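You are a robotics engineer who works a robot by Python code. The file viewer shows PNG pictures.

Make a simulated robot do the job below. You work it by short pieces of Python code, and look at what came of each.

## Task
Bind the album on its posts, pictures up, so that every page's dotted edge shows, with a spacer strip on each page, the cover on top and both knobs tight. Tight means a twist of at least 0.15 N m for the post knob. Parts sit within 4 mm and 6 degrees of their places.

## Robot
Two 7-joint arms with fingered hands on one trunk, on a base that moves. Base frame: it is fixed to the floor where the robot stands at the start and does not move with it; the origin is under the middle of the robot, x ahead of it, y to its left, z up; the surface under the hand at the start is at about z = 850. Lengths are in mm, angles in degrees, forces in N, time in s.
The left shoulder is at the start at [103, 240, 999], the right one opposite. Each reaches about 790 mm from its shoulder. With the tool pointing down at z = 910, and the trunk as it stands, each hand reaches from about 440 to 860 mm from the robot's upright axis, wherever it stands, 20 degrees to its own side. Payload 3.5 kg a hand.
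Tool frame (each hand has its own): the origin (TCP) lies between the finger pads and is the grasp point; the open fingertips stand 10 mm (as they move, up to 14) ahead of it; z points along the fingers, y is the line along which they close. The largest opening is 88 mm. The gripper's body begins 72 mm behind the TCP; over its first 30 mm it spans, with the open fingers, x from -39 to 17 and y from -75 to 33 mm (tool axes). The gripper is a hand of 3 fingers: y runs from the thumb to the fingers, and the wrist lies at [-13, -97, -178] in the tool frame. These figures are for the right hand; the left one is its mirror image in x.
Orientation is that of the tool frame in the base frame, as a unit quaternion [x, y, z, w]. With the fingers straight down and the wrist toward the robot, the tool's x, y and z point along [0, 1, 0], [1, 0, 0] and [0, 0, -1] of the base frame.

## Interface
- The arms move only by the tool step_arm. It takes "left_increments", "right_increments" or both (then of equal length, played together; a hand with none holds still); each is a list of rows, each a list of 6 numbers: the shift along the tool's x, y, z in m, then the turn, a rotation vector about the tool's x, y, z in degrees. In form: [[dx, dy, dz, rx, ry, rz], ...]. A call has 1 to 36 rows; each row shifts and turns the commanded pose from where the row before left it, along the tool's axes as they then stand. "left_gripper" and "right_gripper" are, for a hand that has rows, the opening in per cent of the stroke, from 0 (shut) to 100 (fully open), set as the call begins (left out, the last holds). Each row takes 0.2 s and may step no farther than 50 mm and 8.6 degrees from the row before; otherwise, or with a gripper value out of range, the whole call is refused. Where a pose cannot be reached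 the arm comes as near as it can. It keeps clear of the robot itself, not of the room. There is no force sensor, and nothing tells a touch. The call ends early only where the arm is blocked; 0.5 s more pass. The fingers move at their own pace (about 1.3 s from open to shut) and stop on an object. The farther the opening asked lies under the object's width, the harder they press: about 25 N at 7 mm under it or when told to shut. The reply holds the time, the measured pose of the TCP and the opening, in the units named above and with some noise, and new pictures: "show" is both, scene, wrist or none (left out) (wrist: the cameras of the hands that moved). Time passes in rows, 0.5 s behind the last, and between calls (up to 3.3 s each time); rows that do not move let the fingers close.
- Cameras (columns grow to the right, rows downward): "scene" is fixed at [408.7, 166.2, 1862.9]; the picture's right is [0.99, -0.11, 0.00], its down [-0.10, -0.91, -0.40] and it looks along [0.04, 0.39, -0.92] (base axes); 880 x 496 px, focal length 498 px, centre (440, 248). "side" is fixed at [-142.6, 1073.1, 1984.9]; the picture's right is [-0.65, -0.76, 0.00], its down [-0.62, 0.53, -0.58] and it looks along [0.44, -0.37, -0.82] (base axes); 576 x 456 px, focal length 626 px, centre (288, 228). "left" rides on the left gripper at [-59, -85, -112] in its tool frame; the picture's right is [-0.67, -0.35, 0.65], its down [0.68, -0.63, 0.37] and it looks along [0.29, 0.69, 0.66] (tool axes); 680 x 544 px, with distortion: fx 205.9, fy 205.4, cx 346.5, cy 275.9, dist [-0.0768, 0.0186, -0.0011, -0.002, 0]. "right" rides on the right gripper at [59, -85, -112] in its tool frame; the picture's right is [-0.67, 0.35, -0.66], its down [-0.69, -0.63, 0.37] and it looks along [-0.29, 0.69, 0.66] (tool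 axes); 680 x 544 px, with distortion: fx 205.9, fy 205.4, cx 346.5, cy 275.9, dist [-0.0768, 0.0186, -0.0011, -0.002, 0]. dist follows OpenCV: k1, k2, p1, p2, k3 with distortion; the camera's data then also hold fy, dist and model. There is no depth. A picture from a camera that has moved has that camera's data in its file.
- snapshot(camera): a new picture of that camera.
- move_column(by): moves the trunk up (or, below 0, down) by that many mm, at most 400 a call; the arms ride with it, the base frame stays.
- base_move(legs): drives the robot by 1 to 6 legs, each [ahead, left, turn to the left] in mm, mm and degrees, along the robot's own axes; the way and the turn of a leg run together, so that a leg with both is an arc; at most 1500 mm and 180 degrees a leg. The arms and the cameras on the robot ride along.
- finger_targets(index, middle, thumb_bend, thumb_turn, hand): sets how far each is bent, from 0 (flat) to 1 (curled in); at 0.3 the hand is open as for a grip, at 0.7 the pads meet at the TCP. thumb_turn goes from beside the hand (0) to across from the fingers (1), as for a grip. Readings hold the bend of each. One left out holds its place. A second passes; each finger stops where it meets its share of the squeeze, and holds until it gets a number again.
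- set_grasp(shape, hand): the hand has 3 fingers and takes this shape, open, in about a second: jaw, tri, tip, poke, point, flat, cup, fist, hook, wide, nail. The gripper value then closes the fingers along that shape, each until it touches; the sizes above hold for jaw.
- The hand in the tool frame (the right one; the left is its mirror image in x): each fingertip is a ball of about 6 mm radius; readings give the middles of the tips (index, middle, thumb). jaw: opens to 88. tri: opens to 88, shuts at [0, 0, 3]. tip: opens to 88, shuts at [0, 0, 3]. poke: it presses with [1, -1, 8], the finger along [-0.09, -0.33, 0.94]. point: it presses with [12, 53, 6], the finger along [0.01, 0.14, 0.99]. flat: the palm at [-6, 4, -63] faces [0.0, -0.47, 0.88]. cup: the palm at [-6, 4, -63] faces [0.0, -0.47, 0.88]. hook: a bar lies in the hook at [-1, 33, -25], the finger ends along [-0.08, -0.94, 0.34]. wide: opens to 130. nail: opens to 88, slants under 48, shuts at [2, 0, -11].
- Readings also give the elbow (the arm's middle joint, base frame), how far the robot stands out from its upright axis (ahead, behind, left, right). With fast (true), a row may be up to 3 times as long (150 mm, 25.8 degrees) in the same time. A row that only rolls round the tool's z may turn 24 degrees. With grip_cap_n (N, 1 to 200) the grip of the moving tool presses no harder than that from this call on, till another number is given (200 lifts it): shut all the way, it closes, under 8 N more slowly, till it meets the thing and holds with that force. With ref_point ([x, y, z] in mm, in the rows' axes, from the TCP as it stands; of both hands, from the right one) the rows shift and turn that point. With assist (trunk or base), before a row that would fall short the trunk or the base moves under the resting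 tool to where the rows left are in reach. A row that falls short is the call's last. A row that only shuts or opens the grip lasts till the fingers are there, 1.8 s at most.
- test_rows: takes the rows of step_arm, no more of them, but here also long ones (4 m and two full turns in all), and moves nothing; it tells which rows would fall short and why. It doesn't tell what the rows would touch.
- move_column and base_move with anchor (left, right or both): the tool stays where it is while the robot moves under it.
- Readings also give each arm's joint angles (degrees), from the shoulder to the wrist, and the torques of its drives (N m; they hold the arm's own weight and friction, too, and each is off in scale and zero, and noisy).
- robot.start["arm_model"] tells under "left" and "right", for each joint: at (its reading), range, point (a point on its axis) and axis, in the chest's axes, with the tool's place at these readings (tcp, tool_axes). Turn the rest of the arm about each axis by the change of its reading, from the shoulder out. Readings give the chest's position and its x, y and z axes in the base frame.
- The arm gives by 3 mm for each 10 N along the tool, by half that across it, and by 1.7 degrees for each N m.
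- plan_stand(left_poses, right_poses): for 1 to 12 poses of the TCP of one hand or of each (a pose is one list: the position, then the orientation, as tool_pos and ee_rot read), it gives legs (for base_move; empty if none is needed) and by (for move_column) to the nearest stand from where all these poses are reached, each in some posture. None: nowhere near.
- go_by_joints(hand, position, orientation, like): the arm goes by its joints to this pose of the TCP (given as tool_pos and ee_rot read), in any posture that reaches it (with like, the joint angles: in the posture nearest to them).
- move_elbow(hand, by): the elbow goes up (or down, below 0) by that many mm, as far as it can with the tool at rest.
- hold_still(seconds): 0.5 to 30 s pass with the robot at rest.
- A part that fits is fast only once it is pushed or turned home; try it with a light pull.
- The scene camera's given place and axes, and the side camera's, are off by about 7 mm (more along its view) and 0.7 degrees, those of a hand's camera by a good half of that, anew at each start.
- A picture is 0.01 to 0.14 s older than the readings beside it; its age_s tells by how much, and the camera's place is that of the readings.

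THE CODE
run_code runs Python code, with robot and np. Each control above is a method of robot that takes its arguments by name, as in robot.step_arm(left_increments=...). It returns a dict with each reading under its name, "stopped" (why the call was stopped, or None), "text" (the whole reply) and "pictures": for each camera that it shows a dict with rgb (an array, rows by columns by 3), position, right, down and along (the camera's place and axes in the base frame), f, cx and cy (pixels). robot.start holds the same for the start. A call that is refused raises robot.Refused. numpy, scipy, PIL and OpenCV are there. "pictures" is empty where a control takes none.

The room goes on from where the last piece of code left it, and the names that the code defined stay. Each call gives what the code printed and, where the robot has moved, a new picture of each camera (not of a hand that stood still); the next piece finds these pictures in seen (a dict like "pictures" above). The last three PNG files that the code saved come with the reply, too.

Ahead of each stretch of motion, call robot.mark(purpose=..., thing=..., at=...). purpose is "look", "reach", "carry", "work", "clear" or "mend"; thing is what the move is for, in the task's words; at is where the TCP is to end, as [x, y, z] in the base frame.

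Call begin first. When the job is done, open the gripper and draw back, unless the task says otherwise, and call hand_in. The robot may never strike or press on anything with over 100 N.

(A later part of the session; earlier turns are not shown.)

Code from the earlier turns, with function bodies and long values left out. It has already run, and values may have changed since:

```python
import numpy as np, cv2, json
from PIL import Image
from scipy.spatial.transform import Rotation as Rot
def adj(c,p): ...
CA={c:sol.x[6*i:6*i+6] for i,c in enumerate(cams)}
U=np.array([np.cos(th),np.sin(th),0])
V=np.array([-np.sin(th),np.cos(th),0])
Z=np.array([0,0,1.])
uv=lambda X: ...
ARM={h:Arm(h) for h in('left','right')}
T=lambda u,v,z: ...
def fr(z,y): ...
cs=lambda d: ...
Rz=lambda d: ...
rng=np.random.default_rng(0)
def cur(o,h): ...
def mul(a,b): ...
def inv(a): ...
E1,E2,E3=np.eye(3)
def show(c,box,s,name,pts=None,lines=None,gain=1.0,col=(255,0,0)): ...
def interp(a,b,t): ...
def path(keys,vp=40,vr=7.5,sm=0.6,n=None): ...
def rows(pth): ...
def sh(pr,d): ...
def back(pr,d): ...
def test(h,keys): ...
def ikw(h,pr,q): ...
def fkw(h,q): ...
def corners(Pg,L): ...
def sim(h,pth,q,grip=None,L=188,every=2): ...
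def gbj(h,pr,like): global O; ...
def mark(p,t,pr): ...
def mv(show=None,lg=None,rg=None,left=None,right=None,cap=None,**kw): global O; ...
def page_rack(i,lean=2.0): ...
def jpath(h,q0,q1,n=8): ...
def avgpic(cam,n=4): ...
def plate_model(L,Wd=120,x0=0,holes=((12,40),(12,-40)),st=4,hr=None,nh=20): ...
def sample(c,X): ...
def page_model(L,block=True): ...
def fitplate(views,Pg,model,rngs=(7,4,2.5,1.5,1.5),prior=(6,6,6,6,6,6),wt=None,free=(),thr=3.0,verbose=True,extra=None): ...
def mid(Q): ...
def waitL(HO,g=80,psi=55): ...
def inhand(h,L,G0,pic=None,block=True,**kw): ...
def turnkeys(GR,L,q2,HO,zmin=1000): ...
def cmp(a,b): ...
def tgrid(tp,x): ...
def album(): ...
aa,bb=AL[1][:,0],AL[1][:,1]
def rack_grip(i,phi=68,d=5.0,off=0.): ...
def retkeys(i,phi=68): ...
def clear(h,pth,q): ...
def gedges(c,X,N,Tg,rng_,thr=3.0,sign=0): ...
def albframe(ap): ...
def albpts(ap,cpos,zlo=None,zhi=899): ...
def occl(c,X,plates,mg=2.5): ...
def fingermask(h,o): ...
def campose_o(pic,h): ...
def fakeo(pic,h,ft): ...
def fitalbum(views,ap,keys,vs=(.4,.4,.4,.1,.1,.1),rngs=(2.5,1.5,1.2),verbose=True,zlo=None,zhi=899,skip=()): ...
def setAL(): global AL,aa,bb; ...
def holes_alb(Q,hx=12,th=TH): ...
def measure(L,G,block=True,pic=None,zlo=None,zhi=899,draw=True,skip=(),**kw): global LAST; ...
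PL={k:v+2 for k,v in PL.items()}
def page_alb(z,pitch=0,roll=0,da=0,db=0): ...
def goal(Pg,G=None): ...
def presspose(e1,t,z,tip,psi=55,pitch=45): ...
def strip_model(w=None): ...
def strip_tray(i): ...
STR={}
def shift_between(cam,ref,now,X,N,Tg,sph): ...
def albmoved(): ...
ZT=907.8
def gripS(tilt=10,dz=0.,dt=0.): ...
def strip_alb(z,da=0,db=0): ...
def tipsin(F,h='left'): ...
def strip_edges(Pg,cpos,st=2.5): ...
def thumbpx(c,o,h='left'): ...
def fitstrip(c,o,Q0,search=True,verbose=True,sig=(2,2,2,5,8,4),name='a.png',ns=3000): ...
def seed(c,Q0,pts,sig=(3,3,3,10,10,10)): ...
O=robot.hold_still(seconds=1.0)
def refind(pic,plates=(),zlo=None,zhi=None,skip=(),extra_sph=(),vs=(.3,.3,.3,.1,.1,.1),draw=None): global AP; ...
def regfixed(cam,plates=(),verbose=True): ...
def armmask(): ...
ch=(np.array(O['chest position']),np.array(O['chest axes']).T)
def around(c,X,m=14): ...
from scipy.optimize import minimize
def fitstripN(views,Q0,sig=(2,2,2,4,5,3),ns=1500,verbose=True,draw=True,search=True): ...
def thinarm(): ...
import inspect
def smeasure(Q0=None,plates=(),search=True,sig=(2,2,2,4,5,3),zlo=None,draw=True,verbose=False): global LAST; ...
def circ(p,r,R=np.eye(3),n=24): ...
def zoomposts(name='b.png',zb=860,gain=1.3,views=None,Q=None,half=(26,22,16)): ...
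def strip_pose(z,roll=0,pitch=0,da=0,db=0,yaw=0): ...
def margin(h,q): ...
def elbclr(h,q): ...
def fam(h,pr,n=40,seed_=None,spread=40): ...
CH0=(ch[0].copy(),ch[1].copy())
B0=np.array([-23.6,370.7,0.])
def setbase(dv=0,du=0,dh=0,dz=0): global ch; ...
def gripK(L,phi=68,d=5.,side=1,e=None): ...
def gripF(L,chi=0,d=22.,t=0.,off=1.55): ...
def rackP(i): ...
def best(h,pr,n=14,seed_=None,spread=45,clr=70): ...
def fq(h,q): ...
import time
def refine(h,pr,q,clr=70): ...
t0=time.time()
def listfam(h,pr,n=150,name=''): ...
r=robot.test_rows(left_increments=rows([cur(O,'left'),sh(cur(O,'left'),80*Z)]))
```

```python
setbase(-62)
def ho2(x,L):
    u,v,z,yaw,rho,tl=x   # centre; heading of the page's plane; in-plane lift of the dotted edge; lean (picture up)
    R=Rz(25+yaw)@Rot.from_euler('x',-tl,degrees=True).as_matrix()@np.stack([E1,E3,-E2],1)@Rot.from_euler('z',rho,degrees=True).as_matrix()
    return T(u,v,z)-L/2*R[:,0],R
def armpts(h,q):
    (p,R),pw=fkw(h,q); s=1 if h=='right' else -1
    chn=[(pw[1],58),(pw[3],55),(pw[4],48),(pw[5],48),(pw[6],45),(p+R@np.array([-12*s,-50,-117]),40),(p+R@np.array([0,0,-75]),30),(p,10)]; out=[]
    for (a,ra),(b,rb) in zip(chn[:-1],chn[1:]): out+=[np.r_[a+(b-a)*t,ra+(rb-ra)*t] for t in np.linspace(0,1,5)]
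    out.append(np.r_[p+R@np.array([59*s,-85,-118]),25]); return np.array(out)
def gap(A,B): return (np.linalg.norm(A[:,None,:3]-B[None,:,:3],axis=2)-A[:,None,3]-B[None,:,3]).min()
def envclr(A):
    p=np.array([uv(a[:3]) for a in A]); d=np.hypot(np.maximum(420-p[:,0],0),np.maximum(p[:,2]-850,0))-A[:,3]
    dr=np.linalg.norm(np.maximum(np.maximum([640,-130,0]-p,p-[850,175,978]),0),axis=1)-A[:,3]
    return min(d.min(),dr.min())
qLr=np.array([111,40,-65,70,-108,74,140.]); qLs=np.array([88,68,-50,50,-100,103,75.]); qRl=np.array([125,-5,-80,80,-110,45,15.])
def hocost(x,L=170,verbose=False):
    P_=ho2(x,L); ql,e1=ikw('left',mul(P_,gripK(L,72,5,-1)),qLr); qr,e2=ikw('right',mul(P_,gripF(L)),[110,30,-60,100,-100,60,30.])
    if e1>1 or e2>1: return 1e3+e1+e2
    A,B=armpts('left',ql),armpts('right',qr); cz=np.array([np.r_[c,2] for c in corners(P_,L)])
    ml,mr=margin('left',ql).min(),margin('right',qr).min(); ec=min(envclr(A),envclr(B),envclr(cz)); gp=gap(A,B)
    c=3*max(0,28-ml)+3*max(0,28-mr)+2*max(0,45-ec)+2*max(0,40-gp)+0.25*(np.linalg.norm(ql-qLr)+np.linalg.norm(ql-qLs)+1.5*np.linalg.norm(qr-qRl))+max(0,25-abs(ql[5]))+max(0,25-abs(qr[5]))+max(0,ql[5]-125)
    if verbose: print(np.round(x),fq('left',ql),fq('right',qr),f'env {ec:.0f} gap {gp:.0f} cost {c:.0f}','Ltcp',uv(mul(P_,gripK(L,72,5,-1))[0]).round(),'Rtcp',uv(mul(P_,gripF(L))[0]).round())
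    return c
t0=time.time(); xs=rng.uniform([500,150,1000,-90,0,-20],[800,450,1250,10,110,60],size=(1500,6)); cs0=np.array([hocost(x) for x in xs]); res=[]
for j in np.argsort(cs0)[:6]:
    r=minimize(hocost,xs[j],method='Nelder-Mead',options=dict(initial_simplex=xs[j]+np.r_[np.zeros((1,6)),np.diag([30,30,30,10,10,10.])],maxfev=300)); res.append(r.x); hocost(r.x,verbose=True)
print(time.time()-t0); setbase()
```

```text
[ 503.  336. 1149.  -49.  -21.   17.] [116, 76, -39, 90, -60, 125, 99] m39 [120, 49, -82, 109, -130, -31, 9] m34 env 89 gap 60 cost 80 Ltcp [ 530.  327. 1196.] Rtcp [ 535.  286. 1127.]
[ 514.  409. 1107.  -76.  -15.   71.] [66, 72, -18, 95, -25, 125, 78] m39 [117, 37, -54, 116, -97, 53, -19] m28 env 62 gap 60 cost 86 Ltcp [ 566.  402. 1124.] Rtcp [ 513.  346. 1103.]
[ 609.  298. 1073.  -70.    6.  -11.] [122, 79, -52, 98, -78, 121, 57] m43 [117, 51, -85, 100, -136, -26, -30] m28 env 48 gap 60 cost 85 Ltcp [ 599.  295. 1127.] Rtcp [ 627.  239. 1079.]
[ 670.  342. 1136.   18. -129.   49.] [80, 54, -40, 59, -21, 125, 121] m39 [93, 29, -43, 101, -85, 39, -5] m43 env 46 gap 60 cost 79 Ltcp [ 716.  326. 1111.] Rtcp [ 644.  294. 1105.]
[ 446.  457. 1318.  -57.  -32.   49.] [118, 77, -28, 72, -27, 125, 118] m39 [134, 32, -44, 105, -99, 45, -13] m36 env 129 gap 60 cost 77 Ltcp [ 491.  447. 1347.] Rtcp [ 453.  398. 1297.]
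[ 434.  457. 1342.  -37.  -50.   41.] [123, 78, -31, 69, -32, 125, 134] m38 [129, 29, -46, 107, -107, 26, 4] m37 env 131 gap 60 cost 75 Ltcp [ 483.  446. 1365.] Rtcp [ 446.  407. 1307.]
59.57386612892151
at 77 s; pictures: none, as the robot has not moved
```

```python
setbase(-62)
for x in ([600,320,1090,-70,0,30],[600,320,1090,-60,0,45],[600,330,1090,-70,10,45],[620,330,1090,-50,-15,45],[620,330,1100,-45,-30,45],[640,330,1100,-30,-45,45],[600,350,1090,-80,0,45],[600,350,1090,-90,0,40],[620,300,1090,-45,0,40],[620,300,1090,-30,30,20]): hocost(np.array(x,float),verbose=True)
setbase()
up=sh(cur(O,'left'),110*Z); q0=np.array(O['left_joint angles']); q1=sim('left',[interp(cur(O,'left'),up,t) for t in np.linspace(0,1,5)],q0,every=4)
setbase(-62)
hov=sh(mul(rackP(2),gripK(180,78,4,-1)),70*Z-15*U); q2,e=ikw('left',hov,[111,55,-65,87,-108,74,143.]); print(q2,e)
for t in np.linspace(0,1,11):
    q=q1+(q2-q1)*t; pr,pw=fkw('left',q); print(f'{t:.1f}',q.round(),'tcp',uv(pr[0]).round(),'elb',uv(pw[3]).round(),'env',round(envclr(armpts('left',q))))
print('by rows'); p1=fkw('left',q1)[0]; sim('left',path([p1,sh(hov,30*Z),hov]),q1)
setbase()
```

```text
[ 600.  320. 1090.  -70.    0.   30.] [101, 73, -39, 78, -62, 133, 57] m31 [103, 40, -51, 96, -74, 50, -105] m48 env 84 gap 60 cost 105 Ltcp [ 628.  325. 1138.] Rtcp [ 620.  260. 1091.]
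[ 600.  320. 1090.  -60.    0.   45.] [83, 75, -25, 83, -47, 115, 73] m49 [107, 31, -48, 76, -73, 78, -118] m54 env 86 gap 60 cost 103 Ltcp [ 636.  335. 1129.] Rtcp [ 631.  265. 1091.]
[ 600.  330. 1090.  -70.   10.   45.] [80, 76, -22, 82, -47, 118, 64] m46 [112, 32, -51, 78, -77, 77, -112] m55 env 103 gap 60 cost 103 Ltcp [ 635.  348. 1129.] Rtcp [ 627.  274. 1099.]
[ 620.  330. 1090.  -50.  -15.   45.] [91, 73, -34, 73, -54, 126, 74] m38 [102, 26, -46, 72, -69, 75, -118] m49 env 47 gap 60 cost 101 Ltcp [ 660.  339. 1127.] Rtcp [ 649.  275. 1080.]
[ 620.  330. 1100.  -45.  -30.   45.] [98, 68, -42, 64, -60, 138, 73] m26 [95, 28, -44, 82, -66, 61, -105] m51 env 30 gap 60 cost 146 Ltcp [ 665.  330. 1132.] Rtcp [ 642.  275. 1079.]
[ 640.  330. 1100.  -30.  -45.   45.] [99, 66, -45, 57, -61, 141, 79] m23 [94, 21, -43, 71, -60, 68, -112] m44 env -8 gap 60 cost 232 Ltcp [ 689.  330. 1125.] Rtcp [ 662.  279. 1070.]
[ 600.  350. 1090.  -80.    0.   45.] [95, 68, -37, 70, -64, 151, 45] m13 [109, 40, -55, 101, -87, 51, -72] m43 env 91 gap 60 cost 163 Ltcp [ 639.  352. 1129.] Rtcp [ 610.  288. 1091.]
[ 620.  300. 1090.  -45.    0.   40.] [81, 81, -22, 89, -48, 98, 85] m55 [115, 18, -51, 41, -73, 106, -158] m14 env 74 gap 60 cost 162 Ltcp [ 649.  321. 1132.] Rtcp [ 664.  255. 1091.]
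0 [-27.  57.  65. 118. -87. 103.  51.] e=0.1 tcp[588. 664. 872.] elb[279. 824. 911.] wr[ 543.  796. 1020.]
4 [-27.  68.  81. 113. -82. 113.  59.] e=0.0 tcp[588. 664. 982.] elb[317. 836. 958.] wr[ 543.  796. 1130.]
[ 119.03   53.61  -64.33   78.15 -101.07   84.83  136.51] 0.23593594224310221
0.0 [-27.  68.  81. 113. -82. 113.  59.] tcp [588. 602. 982.] elb [317. 774. 958.] env 95
0.1 [-13.  66.  67. 109. -84. 110.  67.] tcp [623. 580. 956.] elb [355. 762. 918.] env 39
0.2 [  2.  65.  52. 106. -86. 107.  74.] tcp [658. 541. 935.] elb [400. 741. 888.] env -12
0.3 [ 17.  64.  37. 102. -88. 104.  82.] tcp [690. 486. 924.] elb [450. 713. 871.] env -34
0.4 [ 31.  62.  23.  99. -90. 101.  90.] tcp [715. 422. 923.] elb [500. 679. 869.] env -36
0.5 [ 46.  61.   8.  95. -92.  99.  98.] tcp [729. 353. 931.] elb [546. 641. 882.] env -23
0.6 [ 60.  59.  -6.  92. -94.  96. 105.] tcp [734. 286. 945.] elb [585. 600. 910.] env 5
0.7 [ 75.  58. -21.  88. -95.  93. 113.] tcp [733. 226. 963.] elb [614. 561. 949.] env 41
0.8 [ 90.  56. -35.  85. -97.  90. 121.] tcp [731. 177. 983.] elb [631. 524. 999.] env -4
0.9 [104.  55. -50.  82. -99.  88. 129.] tcp [ 733.  142. 1008.] elb [ 634.  493. 1055.] env 20
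1.0 [ 119.   54.  -64.   78. -101.   85.  137.] tcp [ 742.  122. 1042.] elb [ 622.  469. 1113.] env 54
by rows
0 [-27.  68.  81. 113. -82. 113.  59.] e=0.0 tcp[588. 602. 982.] elb[317. 774. 958.] wr[ 543.  734. 1130.]
2 [-22.  74.  77. 117. -81. 104.  74.] e=0.0 tcp[604. 551. 992.] elb[351. 772. 970.] wr[ 561.  679. 1143.]
4 [-17.  86.  69. 120. -78.  90.  94.] e=0.0 tcp[ 628.  476. 1006.] elb[ 404.  761. 1012.] wr[ 587.  599. 1162.]
6 [-13. 103.  61. 117. -73.  76. 108.] e=0.0 tcp[ 652.  403. 1019.] elb[ 448.  731. 1077.] wr[ 613.  520. 1180.]
8 [-15. 121.  58. 109. -63.  64. 117.] e=0.1 tcp[ 675.  330. 1033.] elb[ 481.  676. 1145.] wr[ 640.  442. 1198.]
10 [-20. 139.  59.  96. -55.  59. 121.] e=0.1 tcp[ 699.  255. 1047.] elb[ 508.  599. 1190.] wr[ 667.  361. 1217.]
12 [-27. 144.  64.  85. -58.  57. 132.] e=69.4 tcp[ 723.  182. 1060.] elb[ 524.  570. 1189.] wr[ 700.  347. 1231.]
14 [-52. 144. 101.  89. -85.  60. 146.] e=149.5 tcp[ 741.  125. 1056.] elb[ 559.  568. 1137.] wr[ 679.  320. 1220.]
15 [-34. 144.  72.  78. -68.  54. 145.] e=177.0 tcp[ 742.  122. 1042.] elb[ 536.  567. 1175.] wr[ 726.  359. 1234.]
at 77 s; pictures: none, as the robot has not moved
```

```python
setbase(-62)
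def jclr(h,qs,n=12):
    m=1e9;zs=[]
    for a,b in zip(qs[:-1],qs[1:]):
        for t in np.linspace(0,1,n): q=a+(b-a)*t; m=min(m,envclr(armpts(h,q))); zs.append(uv(fkw(h,q)[0][0]))
    return m,np.array(zs)
def mc(qm):
    m,zs=jclr('left',[q1,qm,q2],7); return np.linalg.norm(np.diff(zs,axis=0),axis=1).sum()/10+3*max(0,52-m)+0.3*(np.linalg.norm(qm-q1)+np.linalg.norm(q2-qm))+max(0,990-zs[1:,2].min())
r=minimize(mc,np.array([45,90,8,105,-90,95,90.]),method='Nelder-Mead',options=dict(initial_simplex=np.array([45,90,8,105,-90,95,90.])+np.r_[np.zeros((1,7)),np.eye(7)*8],maxfev=500)); qm=r.x; print(qm.round(),r.fun)
for a,b in((q1,qm),(qm,q2)):
  for t in np.linspace(0,1,6):
    q=a+(b-a)*t; pr,pw=fkw('left',q); print(f'{t:.1f}',q.round(),'tcp',uv(pr[0]).round(),'elb',uv(pw[3]).round(),'env',round(envclr(armpts('left',q))))
HX=np.array([600,330,1085,-70,8,45.])
def simk(h,keys,q,name='',G=None,L=None,other=None):
    p0=fkw(h,q)[0]; pth=path([p0]+keys); mm=1e9;ee=0;ec=1e9;gp=1e9;dq=0;pc=1e9
    for pr in pth[1:]:
        qn,e=ikw(h,pr,q); dq=max(dq,np.abs(qn-q).max()); q=qn; ee=max(ee,e); mm=min(mm,margin(h,q).min()); A=armpts(h,q); ec=min(ec,envclr(A[:20]))
        if other is not None:
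            gp=min(gp,gap(A,other))
            if G is not None:
                Pg=mul(pr,inv(G)); gp=min(gp,gap(np.array([np.r_[Pg[0]+Pg[1]@np.array([x,y,0]),2] for x in np.linspace(0,L,6) for y in(-60,-20,20,60)]),other))
    print(f'{h[0]} {name:10s} rows {len(pth)-1} {q.round().astype(int).tolist()} minmargin {mm:.0f} err {ee:.1f} env {ec:.0f} dq {dq:.0f}'+(f' gap {gp:.0f}' if other is not None else '')); return q
q=q2.copy()
for i,s in((2,8),(9,7),(4,6),(1,5)):
    L=PL[i]; GK=gripK(L,55 if i==9 else 78,4,-1); g=mul(rackP(i),GK); H_=ho2(HX,L)
    q=simk('left',[sh(g,70*Z-15*U),g],q,f'to rack{i}')
    q=simk('left',[sh(g,22*Z),sh(g,90*Z-25*U),sh(g,150*Z-60*U),mul(H_,GK)],q,'handover')
    gs=mul(STR[s],gripS(3)); q=simk('left',[back(mul(H_,GK),40),sh(gs,110*Z-20*U),sh(gs,40*Z),gs],q,f'strip{s}')
    ga=mul(strip_alb(870),gripS(3)); q=simk('left',[sh(gs,70*Z),sh(ga,75*Z),ga],q,'album')
    q=simk('left',[sh(ga,75*Z),sh(ga,130*Z+40*U-100*V)],q,'up')
setbase()
```

```text
[ 29.  89.  49. 122. -91. 106.  75.] 128.8119305784382
0.0 [-27.  68.  81. 113. -82. 113.  59.] tcp [588. 602. 982.] elb [317. 774. 958.] env 95
0.2 [-16.  72.  75. 115. -84. 111.  62.] tcp [606. 561. 993.] elb [361. 768. 951.] env 62
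0.4 [ -5.  76.  68. 116. -86. 110.  65.] tcp [ 618.  522. 1011.] elb [401. 759. 954.] env 51
0.6 [  6.  81.  62. 118. -88. 109.  69.] tcp [ 624.  487. 1034.] elb [436. 748. 967.] env 62
0.8 [ 18.  85.  55. 120. -89. 108.  72.] tcp [ 623.  456. 1059.] elb [463. 736. 987.] env 82
1.0 [ 29.  89.  49. 122. -91. 106.  75.] tcp [ 618.  432. 1087.] elb [ 481.  726. 1012.] env 98
0.0 [ 29.  89.  49. 122. -91. 106.  75.] tcp [ 618.  432. 1087.] elb [ 481.  726. 1012.] env 98
0.2 [ 47.  82.  26. 113. -93. 102.  87.] tcp [ 669.  401. 1077.] elb [524. 696. 987.] env 82
0.4 [ 65.  75.   3. 105. -95.  98. 100.] tcp [ 708.  339. 1063.] elb [570. 648. 985.] env 80
0.6 [ 83.  68. -19.  96. -97.  93. 112.] tcp [ 727.  257. 1051.] elb [ 608.  590. 1007.] env 100
0.8 [101.  61. -42.  87. -99.  89. 124.] tcp [ 733.  178. 1041.] elb [ 628.  527. 1052.] env 53
1.0 [ 119.   54.  -64.   78. -101.   85.  137.] tcp [ 742.  122. 1042.] elb [ 622.  469. 1113.] env 54
l to rack2   rows 3 [111, 54, -65, 82, -103, 77, 139] minmargin 33 err 0.0 env 83 dq 4
l handover   rows 16 [87, 74, -31, 78, -51, 128, 61] minmargin 34 err 0.0 env 101 dq 8
l strip8     rows 16 [91, 60, -52, 54, -98, 94, 92] minmargin 24 err 0.3 env 100 dq 6
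l album      rows 17 [62, 137, -79, 102, -47, 94, 27] minmargin 7 err 0.1 env 104 dq 10
l up         rows 7 [58, 135, -45, 99, -50, 106, 50] minmargin 6 err 0.0 env 116 dq 7
l to rack9   rows 20 [-26, 144, 69, 89, -93, 30, 169] minmargin 3 err 438.9 env 116 dq 73
l handover   rows 25 [-63, 124, 94, 83, -17, 107, 35] minmargin 3 err 509.4 env 128 dq 68
l strip7     rows 16 [-63, 144, 71, 61, -46, 66, 86] minmargin 3 err 35.8 env 113 dq 11
l album      rows 16 [-60, 83, 72, 98, -78, 109, 44] minmargin 3 err 21.9 env 114 dq 11
l up         rows 7 [-57, 97, 93, 95, -78, 119, 64] minmargin 3 err 0.3 env 128 dq 6
l to rack4   rows 16 [-63, 144, 135, 87, -131, 79, 163] minmargin 3 err 463.5 env 128 dq 71
l handover   rows 24 [-61, 138, 96, 66, -40, 139, 33] minmargin 3 err 317.3 env 129 dq 53
l strip6     rows 16 [-63, 144, 67, 55, -44, 73, 78] minmargin 3 err 26.3 env 114 dq 10
l album      rows 15 [-59, 83, 71, 98, -79, 110, 44] minmargin 3 err 15.6 env 114 dq 11
l up         rows 7 [-56, 97, 92, 95, -78, 119, 64] minmargin 5 err 0.3 env 128 dq 6
l to rack1   rows 14 [-26, 144, 52, 87, -54, 37, 138] minmargin 3 err 219.0 env 124 dq 91
l handover   rows 19 [-63, 138, 99, 66, -41, 139, 35] minmargin 3 err 153.9 env 124 dq 51
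l strip5     rows 16 [-63, 144, 63, 48, -41, 80, 69] minmargin 3 err 20.6 env 114 dq 11
l album      rows 15 [-56, 82, 70, 98, -81, 112, 44] minmargin 3 err 11.4 env 114 dq 12
l up         rows 7 [-52, 97, 90, 95, -79, 120, 65] minmargin 8 err 0.3 env 128 dq 6
at 77 s; pictures: none, as the robot has not moved
```

```python
setbase(-62)
HX=np.array([600,330,1085,-70,8,45.])
def RWpose(L=180):
    g=mul(ho2(HX,180),gripF(180)); return T(505,150,1040),g[1]
RW=RWpose()
setbase(); qR0=np.array(O['right_joint angles']); a=cur(O,'right')
qRw=simk('right',[sh(a,45*Z-25*U),sh(RW,62*V)],qR0,'to wait')
setbase(-62); Bw=armpts('right',qRw); print('right elbow',uv(fkw('right',qRw)[1][3]).round())
for i in (2,9):
    L=PL[i]; GK=gripK(L,55 if i==9 else 78,4,-1); g=mul(rackP(i),GK); H_=ho2(HX,L)
    qh,e=ikw('left',sh(g,70*Z-15*U),[119,40,-70,70,-101,80,137.]); qa=np.array([58,135,-45,99,-50,106,50.])
    print(' gbj gap',round(min(gap(armpts('left',qa+(qh-qa)*t),Bw) for t in np.linspace(0,1,15))),'env',round(jclr('left',[qa,qh])[0]),jclr('left',[qa,qh],6)[1].round().tolist())
    q=simk('left',[g],qh,f'to rack{i}',other=Bw)
    q=simk('left',[sh(g,22*Z),sh(g,90*Z-25*U),sh(g,150*Z-60*U),mul(H_,GK)],q,'handover',GK,L,Bw); Ah=armpts('left',q)
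    GF=gripF(L); gr=mul(H_,GF); qr=simk('right',[back(gr,60),gr],qRw,'take',other=Ah)
    hv=mul(page_alb(ZT+30,6),GF); qr=simk('right',[sh(hv,60*Z+20*aa),hv],qr,'hover')
    ly=mul(page_alb(862,11),GF); qr=simk('right',[ly],qr,'lay'); print('   elbow',uv(fkw('right',qr)[1][3]).round())
    qr=simk('right',[sh(ly,45*aa),sh(ly,90*aa+30*Z),RW],qr,'wait')
setbase()
test('right',[sh(a,45*Z-25*U),sh(RW,62*V),sh(gr,62*V),sh(hv,62*V+60*Z),sh(ly,62*V),sh(mul(page_alb(902,12),gripF(110,0,5)),62*V)])
```

```text
r to wait    rows 22 [163, 58, -144, 117, 24, 58, 169] minmargin 3 err 21.3 env 106 dq 12
right elbow [ 295. -136. 1253.]
 gbj gap 143 env 32 [[631.0, 566.0, 1004.0], [682.0, 536.0, 972.0], [732.0, 467.0, 956.0], [767.0, 366.0, 964.0], [773.0, 246.0, 995.0], [742.0, 122.0, 1042.0]]
l to rack2   rows 3 [112, 54, -67, 82, -101, 75, 139] minmargin 33 err 0.0 env 83 dq 4 gap 127
l handover   rows 16 [89, 75, -34, 78, -49, 128, 59] minmargin 34 err 0.0 env 101 dq 8 gap 42
r take       rows 7 [163, 27, -144, 85, 43, 72, 169] minmargin 3 err 32.9 env 88 dq 10 gap 70
r hover      rows 13 [161, 2, -105, 86, 161, -11, 169] minmargin 3 err 95.7 env 39 dq 91
r lay        rows 3 [159, -5, -108, 83, 161, -11, 169] minmargin 3 err 1.1 env 85 dq 3
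   elbow [ 395.  161. 1180.]
r wait       rows 13 [106, 71, -64, 118, 161, -58, 94] minmargin 3 err 0.2 env 86 dq 11
 gbj gap 23 env -5 [[631.0, 566.0, 1004.0], [741.0, 531.0, 958.0], [835.0, 415.0, 929.0], [875.0, 242.0, 939.0], [844.0, 56.0, 983.0], [743.0, -102.0, 1041.0]]
l to rack9   rows 3 [125, 10, -75, 36, -115, 61, 140] minmargin 28 err 0.1 env 66 dq 4 gap 26
l handover   rows 17 [65, 77, -7, 91, -41, 101, 67] minmargin 22 err 0.2 env 82 dq 20 gap 4
r take       rows 7 [163, 26, -144, 86, 44, 71, 169] minmargin 3 err 32.6 env 89 dq 10 gap 66
r hover      rows 13 [160, 0, -104, 83, 161, -12, 169] minmargin 3 err 97.7 env 38 dq 92
r lay        rows 3 [158, -6, -108, 80, 161, -12, 169] minmargin 3 err 2.5 env 83 dq 3
   elbow [ 397.  167. 1172.]
r wait       rows 13 [106, 71, -64, 118, 161, -58, 94] minmargin 3 err 0.2 env 84 dq 11
right hand would fall short: row 2, 3, 4, 5, 6 (row 2: joint 1, 3, 7 at its end (1 is at the shoulder); short by 7.0 mm and 5.0 degrees; no clear posture reaches the last pose from here; it does with the base 0.0 mm ahead and 100.0 to the left; with assist the robot looks for a place from which the rows are in reach)
at 77 s; pictures: scene, side
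```

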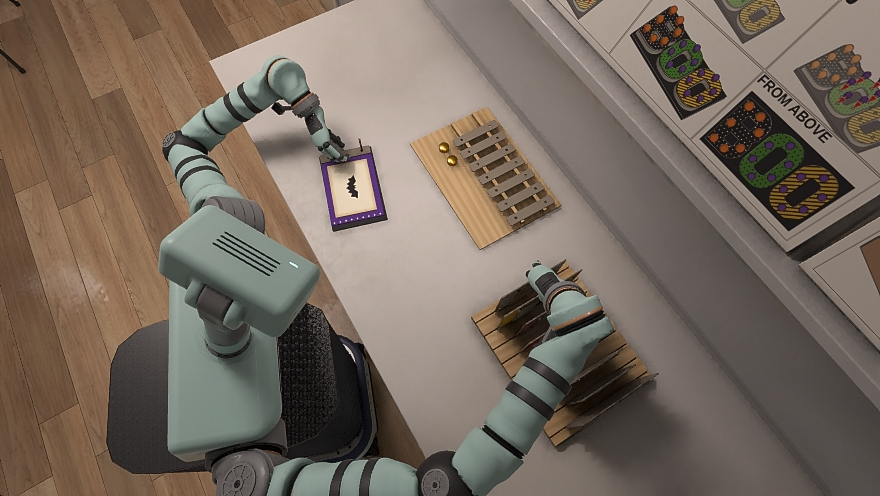

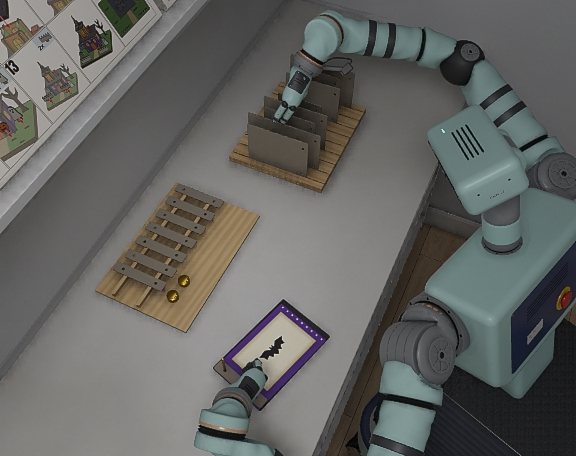

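```python
def tst(h,keys):
    r=robot.test_rows(**{h+'_increments':rows([cur(O,h)]+keys)}); return r['text'].split('\n')[0]
ZL={L:860+5.8*k for k,L in enumerate(range(180,100,-10))}
a=cur(O,'right'); setbase()
for dv in (0,30,62):
  for L in (180,170,150,130,120,110):
    setbase(-dv); pr=mul(page_alb(ZL[L],12),gripF(L,0,22 if L>140 else 5)); q,b=refine('right',pr,[125,-5,-80,80,-110,45,15.]); setbase()
    pr=sh(pr,dv*V); ks=jpath('right',O['right_joint angles'],q,4); ks=[sh(k,max(0,1030-k[0][2])*Z) for k in ks]
    print(dv,L,fq('right',q),tst('right',ks+[pr])[:230])
```

```text
0 180 [125, 9, -82, 96, -111, 48, 17] m32 every row is in reach
0 170 [125, 7, -81, 93, -110, 48, 16] m30 every row is in reach
0 150 [137, 5, -89, 88, -92, 36, 16] m28 every row is in reach
0 130 [140, 5, -90, 87, -87, 34, 14] m28 every row is in reach
0 120 [142, 3, -91, 84, -82, 33, 11] m26 every row is in reach
0 110 [142, 2, -90, 81, -80, 35, 8] m25 right hand would fall short: row 4 (row 4: the arm would meet the robot's body; short by 12.0 mm and 3.0 degrees; the last pose is in reach with the trunk moved by 50.0 mm; with assist the robot looks for a place from which the ro
30 180 [134, 4, -88, 90, -100, 38, 20] m27 every row is in reach
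30 170 [138, 3, -90, 87, -93, 34, 18] m26 every row is in reach
30 150 [139, -1, -90, 81, -87, 35, 13] m22 right hand would fall short: row 4 (row 4: the arm would meet the robot's body; short by 29.0 mm and 6.0 degrees; the last pose is in reach with the trunk moved by 50.0 mm; with assist the robot looks for a place from which the ro
30 130 [141, 0, -90, 80, -83, 35, 10] m23 right hand would fall short: row 4 (row 4: the arm would meet the robot's body; short by 137.0 mm and 28.0 degrees; the last pose is in reach with the trunk moved by 50.0 mm; with assist the robot looks for a place from which the 
30 120 [142, -2, -90, 77, -80, 36, 8] m21 right hand would fall short: row 4 (row 4: the arm would meet the robot's body; short by 160.0 mm and 34.0 degrees; no clear posture reaches the last pose from here; it does with the base 71.0 mm ahead and 71.0 to the left; it doe
30 110 [144, -4, -90, 73, -75, 35, 4] m19 right hand would fall short: row 3, 4 (row 3: the arm would meet the robot's body; short by 10.0 mm and 3.0 degrees; no clear posture reaches the last pose from here; it does with the base 71.0 mm ahead and 71.0 to the left; it do
62 180 [137, -2, -89, 82, -93, 36, 17] m21 right hand would fall short: row 4 (row 4: the arm would meet the robot's body; short by 145.0 mm and 28.0 degrees; the last pose is in reach with the trunk moved by 50.0 mm; with assist the robot looks for a place from which the 
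62 170 [140, -3, -90, 79, -88, 35, 14] m20 right hand would fall short: row 4 (row 4: the arm would meet the robot's body; short by 173.0 mm and 33.0 degrees; no clear posture reaches the last pose from here; it does with the base 71.0 mm ahead and 71.0 to the left; it doe
62 150 [142, -7, -90, 72, -81, 35, 8] m16 right hand would fall short: row 3, 4 (row 3: the arm would meet the robot's body; short by 30.0 mm and 8.0 degrees; no clear posture reaches the last pose from here; it does with the base 0.0 mm ahead and 100.0 to the left; it do
62 130 [143, -7, -89, 71, -78, 36, 6] m16 right hand would fall short: row 3, 4 (row 3: the arm would meet the robot's body; short by 37.0 mm and 10.0 degrees; no clear posture reaches the last pose from here; it does with the base 0.0 mm ahead and 100.0 to the left; it d
62 120 [143, -9, -88, 67, -77, 38, 3] m14 right hand would fall short: row 3, 4 (row 3: the arm would meet the robot's body; short by 60.0 mm and 16.0 degrees; no clear posture reaches the last pose from here; it does with the base 0.0 mm ahead and 100.0 to the left; it d
62 110 [148, -11, -92, 64, -64, 35, -3] m12 right hand would fall short: row 3, 4 (row 3: the arm would meet the robot's body; short by 87.0 mm and 22.0 degrees; no clear posture reaches the last pose from here; it does with the base 0.0 mm ahead and 100.0 to the left; with
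at 77 s; pictures: scene, side
```

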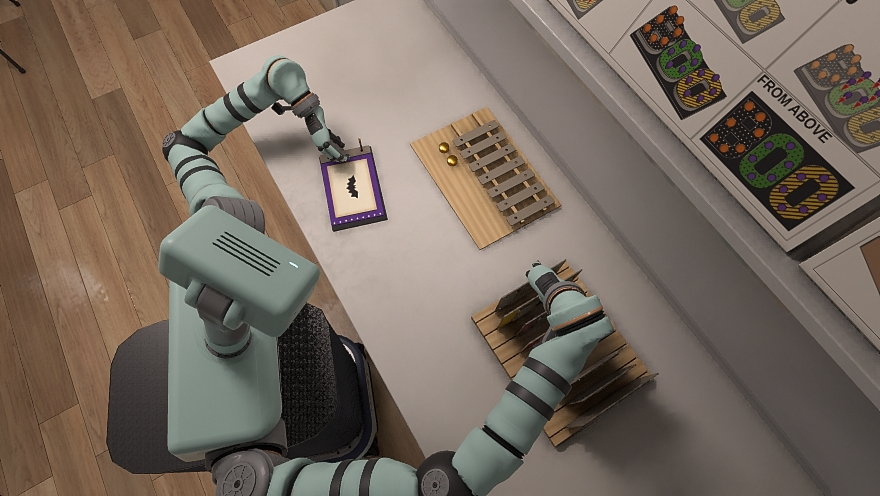

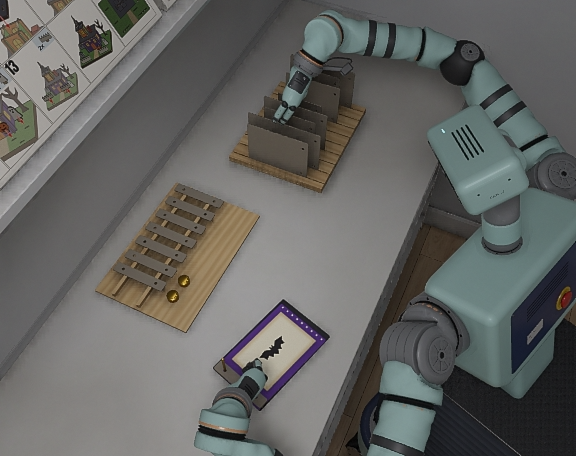

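```python
setbase()
qLr=np.array([115,40,-68,70,-103,76,138.]); qRl=np.array([125,9,-82,96,-111,48,17.])
def hocost2(x,L=170,verbose=False):
    P_=ho2(x,L); ql,e1=ikw('left',mul(P_,gripK(L,78,4,-1)),[100,65,-50,85,-70,110,80.]); qr=qRl.copy(); a=mul(page_alb(900,8),gripF(L)); b=mul(P_,gripF(L)); m6=1e9
    for t in np.linspace(0,1,6): qr,e2=ikw('right',interp(a,b,t),qr); m6=min(m6,qr[5])
    if e1>1 or e2>1: return 1e3+e1+e2
    A,B=armpts('left',ql),armpts('right',qr); cz=np.array([np.r_[c,2] for c in corners(P_,L)])
    ml,mr=margin('left',ql).min(),margin('right',qr).min(); ec=min(envclr(A),envclr(B),envclr(cz)); gp=gap(A,B)
    c=3*max(0,28-ml)+3*max(0,28-mr)+2*max(0,50-ec)+2*max(0,40-gp)+0.25*(np.linalg.norm(ql-qLr)+np.linalg.norm(ql-qLs)+1.5*np.linalg.norm(qr-qRl))+2*max(0,28-m6)+max(0,ql[5]-125)+2*max(0,ql[1]-72)+max(0,x[5]-60)+.5*max(0,x[2]-1140)+max(0,abs(x[4])-30)
    if verbose: print(np.round(x),fq('left',ql),fq('right',qr),f'm6 {m6:.0f} env {ec:.0f} gap {gp:.0f} cost {c:.0f}','Ltcp',uv(mul(P_,gripK(L,72,5,-1))[0]).round(),'Rtcp',uv(mul(P_,gripF(L))[0]).round())
    return c
for x0 in ([600,380,1090,-70,8,45],[560,400,1100,-75,-10,55],[620,380,1100,-50,-25,50]):
    x0=np.array(x0,float); hocost2(x0,verbose=True)
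    r=minimize(hocost2,x0,method='Nelder-Mead',options=dict(initial_simplex=x0+np.r_[np.zeros((1,6)),np.diag([30,30,30,10,10,10.])],maxfev=250)); hocost2(r.x,verbose=True)
```

```text
[ 600.  380. 1090.  -70.    8.   45.] [91, 74, -36, 78, -48, 126, 60] m38 [114, 38, -58, 81, -67, 71, -112] m56 m6 42 env 111 gap 61 cost 106 Ltcp [ 636.  396. 1129.] Rtcp [ 626.  323. 1097.]
[ 526.  361. 1137.  -85.   -2.   60.] [96, 61, -39, 81, -33, 125, 73] m39 [119, 59, -56, 116, -73, 54, -52] m28 m6 45 env 108 gap 61 cost 86 Ltcp [ 573.  359. 1165.] Rtcp [ 528.  298. 1137.]
[ 560.  400. 1100.  -75.  -10.   55.] [95, 68, -44, 77, -45, 141, 61] m23 [114, 50, -61, 112, -76, 41, -56] m32 m6 37 env 110 gap 61 cost 115 Ltcp [ 606.  397. 1131.] Rtcp [ 567.  338. 1095.]
[ 527.  410. 1140.  -57.  -30.   60.] [92, 72, -41, 85, -28, 125, 83] m39 [111, 49, -55, 116, -75, 39, -44] m28 m6 35 env 110 gap 61 cost 84 Ltcp [ 577.  404. 1163.] Rtcp [ 533.  349. 1126.]
[ 620.  380. 1100.  -50.  -25.   50.] [101, 65, -49, 60, -57, 145, 65] m19 [100, 34, -50, 84, -62, 62, -102] m57 m6 35 env 58 gap 61 cost 145 Ltcp [ 666.  382. 1131.] Rtcp [ 640.  323. 1084.]
[ 525.  412. 1140.  -60.  -27.   60.] [92, 72, -40, 86, -28, 125, 82] m39 [113, 49, -55, 116, -75, 40, -44] m28 m6 36 env 110 gap 61 cost 84 Ltcp [ 575.  407. 1163.] Rtcp [ 531.  351. 1127.]
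at 77 s; pictures: none, as the robot has not moved
```

```python
setbase(); HX=np.array([575,365,1105,-75,0,52.]); hocost2(HX,verbose=True)
LH=(T(700,190,1075),mul(rackP(2),gripK(180,78,4,-1))[1]); qLH,e=ikw('left',LH,[112,58,-62,85,-100,85,132.]); print('home',fq('left',qLH),e)
# everything the left arm and its page sweep
SW_=[]
for i,dv in((2,0),(5,0),(9,-120),(7,-90)):
    setbase(dv); L=PL[i]; GK=gripK(L,72,4,-1); g=mul(rackP(i),GK); q=qLH.copy(); H_=sh(ho2(HX,L),dv*V); p1=path([sh(LH,dv*V),sh(g,50*Z-8*U),g]); p2=path([g,sh(g,22*Z),sh(g,90*Z-20*U),sh(g,145*Z-40*U),mul(H_,GK)])
    for k,pr in enumerate(p1+p2):
        q,e=ikw('left',pr,q); A=armpts('left',q)
        if k>=len(p1): Pg=mul(pr,inv(GK)); A=np.r_[A,[np.r_[Pg[0]+Pg[1]@np.array([x,y,0]),2] for x in np.linspace(0,L,4) for y in(-60,0,60)]]
        A[:,:3]-=dv*V
        if k%2==0: SW_.append(A)
        if k==len(p1)-1: print(i,fq('left',q),round(e,1))
    print('   ho',fq('left',q))
SW_=np.concatenate(SW_); setbase()
grH=mul(ho2(HX,170),gripF(170)); qRH=ikw('right',grH,[115,50,-60,108,-75,52,-65.])[0]; print(fq('right',qRH))
for p in ((500,170,1000),(480,200,980),(520,150,1020),(500,220,960),(470,170,1040),(540,120,1060),(520,100,1060),(500,60,1060),(520,250,930)):
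  for w in (0,.5):
    R=interp(grH,mul(page_alb(900,8),gripF(170)),w)[1]; pr=(T(*p),R); q=qRH.copy()
    for t in np.linspace(0,1,6): q,e=ikw('right',interp(grH,pr,t),q)
    B=armpts('right',q); print(p,w,fq('right',q),round(e),'gap',round(gap(SW_,B)),'env',round(envclr(B)))
```

```text
[ 575.  365. 1105.  -75.    0.   52.] [95, 66, -40, 75, -45, 131, 64] m33 [112, 48, -56, 99, -68, 59, -86] m45 m6 41 env 110 gap 61 cost 98 Ltcp [ 618.  371. 1139.] Rtcp [ 590.  304. 1106.]
home [122, 56, -61, 85, -103, 90, 142] m30 0.21787924864877942
2 [114, 44, -66, 76, -111, 75, 142] m30 0.0
   ho [87, 63, -25, 78, -48, 124, 72] m40
5 [119, 24, -67, 48, -110, 73, 135] m37 0.0
   ho [86, 61, -22, 78, -51, 124, 74] m40
9 [120, 21, -67, 43, -109, 73, 133] m39 0.3
   ho [86, 61, -22, 78, -51, 124, 74] m40
7 [118, 30, -67, 58, -111, 74, 139] m33 0.0
   ho [87, 62, -23, 78, -50, 124, 74] m40
[112, 48, -56, 99, -69, 59, -86] m45
(500, 170, 1000) 0 [82, 76, -46, 124, -59, 58, -104] m20 0 gap 44 env 93
(500, 170, 1000) 0.5 [93, 83, -54, 130, -63, 54, -70] m14 0 gap 61 env 114
(480, 200, 980) 0 [82, 75, -49, 131, -64, 49, -95] m13 0 gap 63 env 100
(480, 200, 980) 0.5 [95, 81, -58, 137, -70, 47, -59] m7 0 gap 74 env 102
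(520, 150, 1020) 0 [85, 76, -46, 117, -58, 64, -109] m27 0 gap 27 env 79
(520, 150, 1020) 0.5 [94, 82, -53, 123, -61, 61, -76] m21 0 gap 42 env 100
(500, 220, 960) 0 [85, 69, -55, 128, -69, 47, -93] m16 0 gap 51 env 80
(500, 220, 960) 0.5 [97, 74, -64, 135, -77, 44, -54] m9 0 gap 51 env 82
(470, 170, 1040) 0 [84, 81, -41, 128, -55, 59, -100] m16 0 gap 74 env 133
(470, 170, 1040) 0.5 [96, 88, -49, 133, -58, 58, -68] m11 0 gap 85 env 154
(540, 120, 1060) 0 [90, 76, -45, 108, -57, 74, -114] m36 0 gap 31 env 85
(540, 120, 1060) 0.5 [98, 82, -52, 113, -59, 72, -83] m31 0 gap 48 env 102
(520, 100, 1060) 0 [86, 81, -42, 110, -54, 76, -118] m34 0 gap 51 env 100
(520, 100, 1060) 0.5 [95, 87, -49, 115, -56, 73, -87] m29 0 gap 71 env 118
(500, 60, 1060) 0 [81, 87, -39, 109, -50, 82, -126] m35 0 gap 83 env 116
(500, 60, 1060) 0.5 [90, 94, -47, 114, -52, 79, -97] m30 0 gap 99 env 135
(520, 250, 930) 0 [86, 62, -61, 125, -75, 42, -88] m19 0 gap 15 env 50
(520, 250, 930) 0.5 [99, 66, -71, 131, -86, 39, -46] m13 0 gap 16 env 52
at 77 s; pictures: none, as the robot has not moved
```

```python
RW=(T(515,165,1030),interp(grH,mul(page_alb(900,8),gripF(170)),.25)[1]); q=qRH.copy()
for t in np.linspace(0,1,6): q,e=ikw('right',interp(grH,RW,t),q)
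qRW=q; Bw=armpts('right',qRW); print(fq('right',qRW),gap(SW_,Bw))
a=cur(O,'right'); qa=simk('right',[sh(a,55*Z-45*U)],np.array(O['right_joint angles']))
for t in np.linspace(0,1,9):
    q=qa+(qRW-qa)*t; pr,pw=fkw('right',q); print(f'{t:.1f}',q.round(),'tcp',uv(pr[0]).round(),'elb',uv(pw[3]).round(),'env',round(envclr(armpts('right',q))))
up=sh(cur(O,'left'),100*Z); q1=simk('left',[up],np.array(O['left_joint angles'])); q2=qLH
r=minimize(mc,np.array([30,88,45,118,-90,100,80.]),method='Nelder-Mead',options=dict(initial_simplex=np.array([30,88,45,118,-90,100,80.])+np.r_[np.zeros((1,7)),np.eye(7)*8],maxfev=500)); qm=r.x
for a_,b in((q1,qm),(qm,q2)):
  for t in np.linspace(0,1,6):
    q=a_+(b-a_)*t; pr,pw=fkw('left',q); A=armpts('left',q); print(f'{t:.1f}',q.round(),'tcp',uv(pr[0]).round(),'elb',uv(pw[3]).round(),'env',round(envclr(A)),'gap',round(gap(A,Bw)))
```

```text
[91, 78, -49, 122, -60, 60, -88] m22 39.74023327387427
r            rows 3 [132, 49, -86, 66, -63, 80, 84] minmargin 38 err 0.0 env 125 dq 4
0.0 [132.  49. -86.  66. -63.  80.  84.] tcp [ 708.  122. 1058.] elb [ 393.  -76. 1159.] env 70
0.1 [127.  53. -81.  73. -62.  78.  62.] tcp [ 703.  122. 1042.] elb [ 387.  -99. 1140.] env 54
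0.2 [122.  57. -76.  80. -62.  75.  41.] tcp [ 694.  126. 1033.] elb [ 377. -120. 1122.] env 45
0.4 [117.  60. -72.  87. -62.  73.  19.] tcp [ 681.  132. 1031.] elb [ 365. -139. 1104.] env 43
0.5 [112.  64. -67.  94. -61.  70.  -2.] tcp [ 660.  140. 1033.] elb [ 349. -156. 1089.] env 44
0.6 [106.  68. -63. 101. -61.  68. -24.] tcp [ 633.  147. 1036.] elb [ 332. -172. 1075.] env 47
0.8 [101.  71. -58. 108. -61.  65. -45.] tcp [ 598.  154. 1038.] elb [ 313. -185. 1063.] env 60
0.9 [ 96.  75. -54. 115. -60.  63. -66.] tcp [ 558.  160. 1037.] elb [ 292. -196. 1053.] env 76
1.0 [ 91.  78. -49. 122. -60.  60. -88.] tcp [ 515.  165. 1030.] elb [ 270. -205. 1047.] env 98
l            rows 4 [-27, 67, 80, 113, -82, 112, 58] minmargin 26 err 0.0 env 68 dq 5
0.0 [-27.  67.  80. 113. -82. 112.  58.] tcp [588. 664. 972.] elb [313. 835. 953.] env 93 gap 359
0.2 [-19.  70.  77. 115. -82. 110.  61.] tcp [599. 632. 994.] elb [346. 832. 949.] env 69 gap 358
0.4 [-11.  74.  74. 116. -81. 109.  65.] tcp [ 605.  601. 1019.] elb [378. 827. 951.] env 54 gap 356
0.6 [ -3.  77.  72. 117. -80. 108.  68.] tcp [ 605.  573. 1045.] elb [406. 820. 958.] env 53 gap 354
0.8 [  5.  81.  69. 118. -80. 107.  71.] tcp [ 599.  547. 1073.] elb [431. 812. 969.] env 64 gap 352
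1.0 [ 14.  84.  66. 119. -79. 106.  75.] tcp [ 588.  524. 1100.] elb [452. 804. 985.] env 80 gap 350
0.0 [ 14.  84.  66. 119. -79. 106.  75.] tcp [ 588.  524. 1100.] elb [452. 804. 985.] env 80 gap 350
0.2 [ 35.  78.  41. 112. -84. 102.  88.] tcp [ 642.  492. 1087.] elb [503. 771. 960.] env 55 gap 336
0.4 [ 57.  73.  15. 105. -88.  99. 102.] tcp [ 681.  423. 1076.] elb [559. 720. 961.] env 56 gap 290
0.6 [ 79.  67. -10.  98. -93.  96. 115.] tcp [ 696.  331. 1071.] elb [605. 658. 993.] env 88 gap 230
0.8 [100.  61. -36.  92. -98.  93. 129.] tcp [ 695.  246. 1069.] elb [ 626.  595. 1053.] env 105 gap 180
1.0 [ 122.   56.  -61.   85. -103.   90.  142.] tcp [ 700.  190. 1075.] elb [ 616.  540. 1129.] env 88 gap 147
at 77 s; pictures: none, as the robot has not moved
```

```python
def gj(h,q,pr=None):
    pr=pr or fkw(h,q)[0]; gbj(h,pr,q); print(f't={O["t"]}',O['stopped'],h,O[h+'_joint angles'],uv(cur(O,h)[0]).round(1),'elb',uv(np.array(O[h+'_elbow'])).round())
mark('clear','spacer strip',up)
mv(left=[(up,28,7)],right=[sh(cur(O,'right'),55*Z-45*U)],rg=30,cap=200)
mark('clear','rack',RW); gj('right',qRW,RW)
g2=mul(rackP(2),gripK(180,78,4,-1)); mark('reach','page (second longest)',g2)
gj('left',qm); gj('left',qLH,LH)
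```

```text
t=77.9 left rows 5 err [-0.56  0.7   0.  ] [ 0.04 -0.14 -0.1 ] open 26.4 q [-28.2, 66.3, 80.9, 114.0, -82.2, 111.9, 58.3]
t=77.9 right rows 5 err [ 1.12 -0.17 -0.5 ] [-0.06 -0.01  0.27] open 25.4 q [131.7, 50.5, -85.1, 68.5, -63.0, 79.6, 84.7]
t=80.8 None right [89.1, 78.2, -46.3, 123.1, -61.3, 60.9, -86.8] [ 515.   165.  1029.8] elb [ 268. -205. 1043.]
t=82.4 None left [14.1, 83.8, 66.7, 119.5, -79.4, 106.3, 75.3] [ 588.7  524.9 1100.1] elb [452. 804. 984.]
t=86.0 None left [120.8, 55.9, -59.8, 86.2, -103.8, 90.2, 142.6] [ 700.2  190.9 1075.8] elb [ 615.  542. 1128.]
at 86 s; pictures: scene, right, left, side
```

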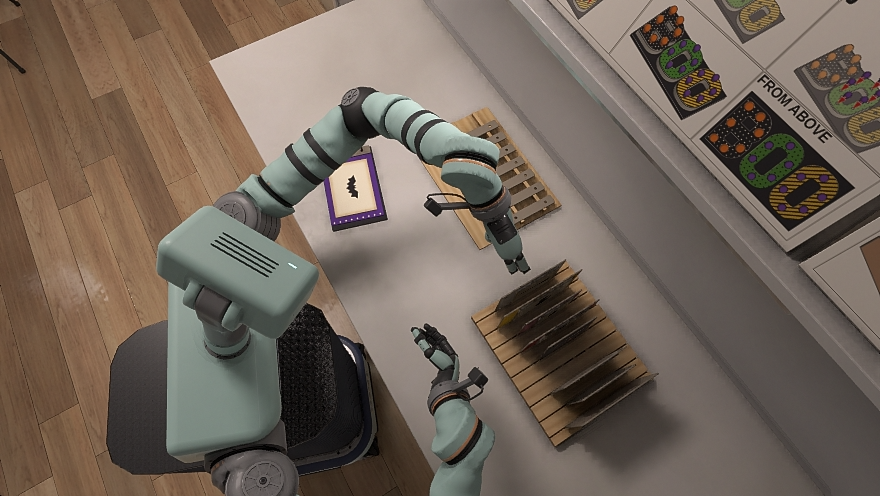

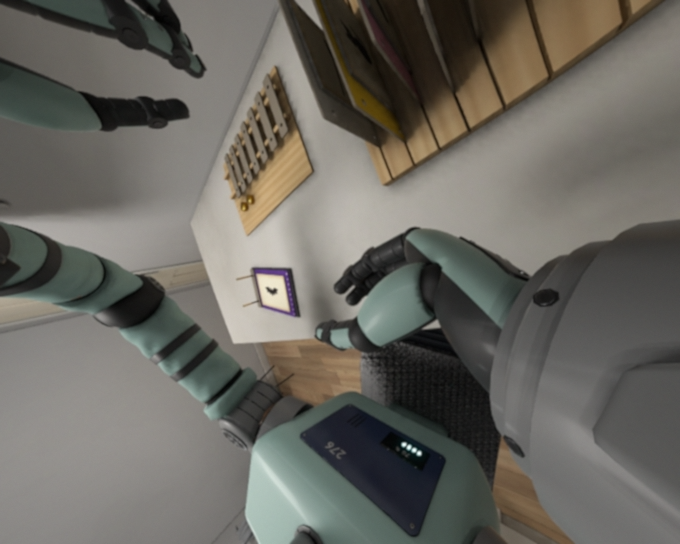

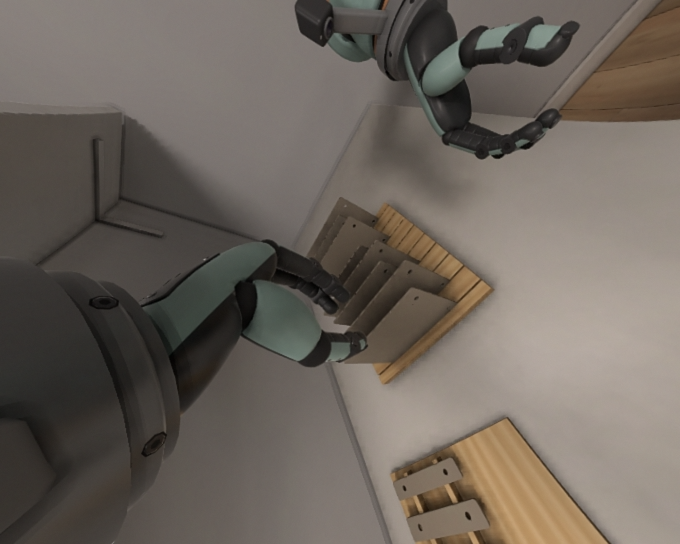

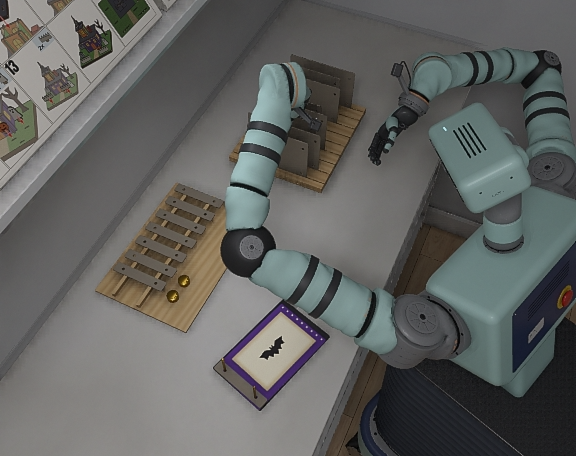

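```python
def outline(Pg,L,z=0.): return Pg[0]+np.concatenate([np.linspace(a,b,12) for a,b in zip([[0,-60,z],[L,-60,z],[L,60,z],[0,60,z]],[[L,-60,z],[L,60,z],[0,60,z],[0,-60,z]])])@Pg[1].T
mv(left=[sh(g2,50*Z-12*U-0*V),(sh(g2,24*Z-2*U),25,7)],lg=19)
pic=avgpic('left',4); c=adj(pic,CA['left'])
def rackview(c,ids,name='a.png'):
    ls=[]
    for i in ids: P_=page_rack(i); ls+=[outline(P_,PL[i],-1.5)[10:],circ(P_[0]+P_[1]@np.array([12,40,-1.5]),3.15,P_[1])]
    a=show(c,(270,170,470,430),4,None,gain=1.5); b=show(c,(270,170,470,430),4,None,gain=1.5,lines=ls); Image.fromarray(np.concatenate([a,b],1)).save(name)
rackview(c,(1,2,3)); print(O['left_fingertips'])
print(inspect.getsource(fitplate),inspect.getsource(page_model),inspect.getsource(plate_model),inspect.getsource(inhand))
```

```text
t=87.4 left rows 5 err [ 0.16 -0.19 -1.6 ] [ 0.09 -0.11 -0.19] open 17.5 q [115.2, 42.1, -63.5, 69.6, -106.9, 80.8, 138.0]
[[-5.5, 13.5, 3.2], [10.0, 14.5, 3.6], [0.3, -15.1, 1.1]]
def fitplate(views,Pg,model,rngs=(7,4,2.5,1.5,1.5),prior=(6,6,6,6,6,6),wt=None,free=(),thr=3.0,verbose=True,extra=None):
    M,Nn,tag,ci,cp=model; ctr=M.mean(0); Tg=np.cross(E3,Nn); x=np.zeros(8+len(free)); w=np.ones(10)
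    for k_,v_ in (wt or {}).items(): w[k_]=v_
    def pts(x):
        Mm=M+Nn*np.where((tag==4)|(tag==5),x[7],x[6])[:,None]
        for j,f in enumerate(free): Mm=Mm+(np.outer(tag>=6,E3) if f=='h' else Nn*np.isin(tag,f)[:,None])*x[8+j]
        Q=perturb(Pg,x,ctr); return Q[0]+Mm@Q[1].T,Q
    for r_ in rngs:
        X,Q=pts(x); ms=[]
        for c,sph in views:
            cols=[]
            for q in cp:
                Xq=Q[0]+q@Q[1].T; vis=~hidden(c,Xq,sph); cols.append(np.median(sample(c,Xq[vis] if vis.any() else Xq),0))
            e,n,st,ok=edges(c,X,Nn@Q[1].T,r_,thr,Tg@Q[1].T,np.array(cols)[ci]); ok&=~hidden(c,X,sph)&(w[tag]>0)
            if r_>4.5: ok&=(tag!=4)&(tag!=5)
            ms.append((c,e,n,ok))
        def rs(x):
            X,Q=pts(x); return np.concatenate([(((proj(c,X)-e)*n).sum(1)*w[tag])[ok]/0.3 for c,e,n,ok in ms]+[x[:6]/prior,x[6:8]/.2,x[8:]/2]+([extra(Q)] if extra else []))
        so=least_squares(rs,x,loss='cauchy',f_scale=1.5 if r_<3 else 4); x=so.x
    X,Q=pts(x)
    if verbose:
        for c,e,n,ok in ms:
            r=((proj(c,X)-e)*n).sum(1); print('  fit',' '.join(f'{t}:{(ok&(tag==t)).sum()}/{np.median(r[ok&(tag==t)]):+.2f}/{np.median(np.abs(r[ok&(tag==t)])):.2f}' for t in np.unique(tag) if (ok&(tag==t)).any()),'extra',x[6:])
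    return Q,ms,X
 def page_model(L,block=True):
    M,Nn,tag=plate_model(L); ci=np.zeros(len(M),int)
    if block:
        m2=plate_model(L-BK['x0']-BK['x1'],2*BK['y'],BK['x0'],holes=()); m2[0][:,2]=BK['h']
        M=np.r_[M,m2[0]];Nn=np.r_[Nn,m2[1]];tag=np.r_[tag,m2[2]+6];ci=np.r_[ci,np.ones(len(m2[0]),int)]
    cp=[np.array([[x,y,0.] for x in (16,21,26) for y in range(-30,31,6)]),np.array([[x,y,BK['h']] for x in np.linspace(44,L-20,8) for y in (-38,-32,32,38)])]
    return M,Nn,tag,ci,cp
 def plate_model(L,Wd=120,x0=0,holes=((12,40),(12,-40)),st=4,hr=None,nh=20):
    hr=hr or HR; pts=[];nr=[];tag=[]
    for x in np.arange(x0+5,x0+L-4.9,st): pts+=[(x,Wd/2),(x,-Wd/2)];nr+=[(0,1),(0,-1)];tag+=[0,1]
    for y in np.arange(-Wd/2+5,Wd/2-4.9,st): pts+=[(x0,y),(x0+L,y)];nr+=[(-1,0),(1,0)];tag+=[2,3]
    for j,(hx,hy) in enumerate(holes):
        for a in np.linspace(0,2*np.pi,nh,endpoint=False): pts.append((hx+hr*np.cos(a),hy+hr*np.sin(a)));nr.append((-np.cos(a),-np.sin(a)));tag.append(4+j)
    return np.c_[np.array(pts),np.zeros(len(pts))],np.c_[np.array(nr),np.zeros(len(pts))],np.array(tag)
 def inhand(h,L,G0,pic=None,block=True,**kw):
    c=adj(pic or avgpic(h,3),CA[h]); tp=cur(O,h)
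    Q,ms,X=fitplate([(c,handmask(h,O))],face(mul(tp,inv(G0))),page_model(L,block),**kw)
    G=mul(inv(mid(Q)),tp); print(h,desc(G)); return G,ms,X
at 87 s; pictures: scene, left, side, a.png
```

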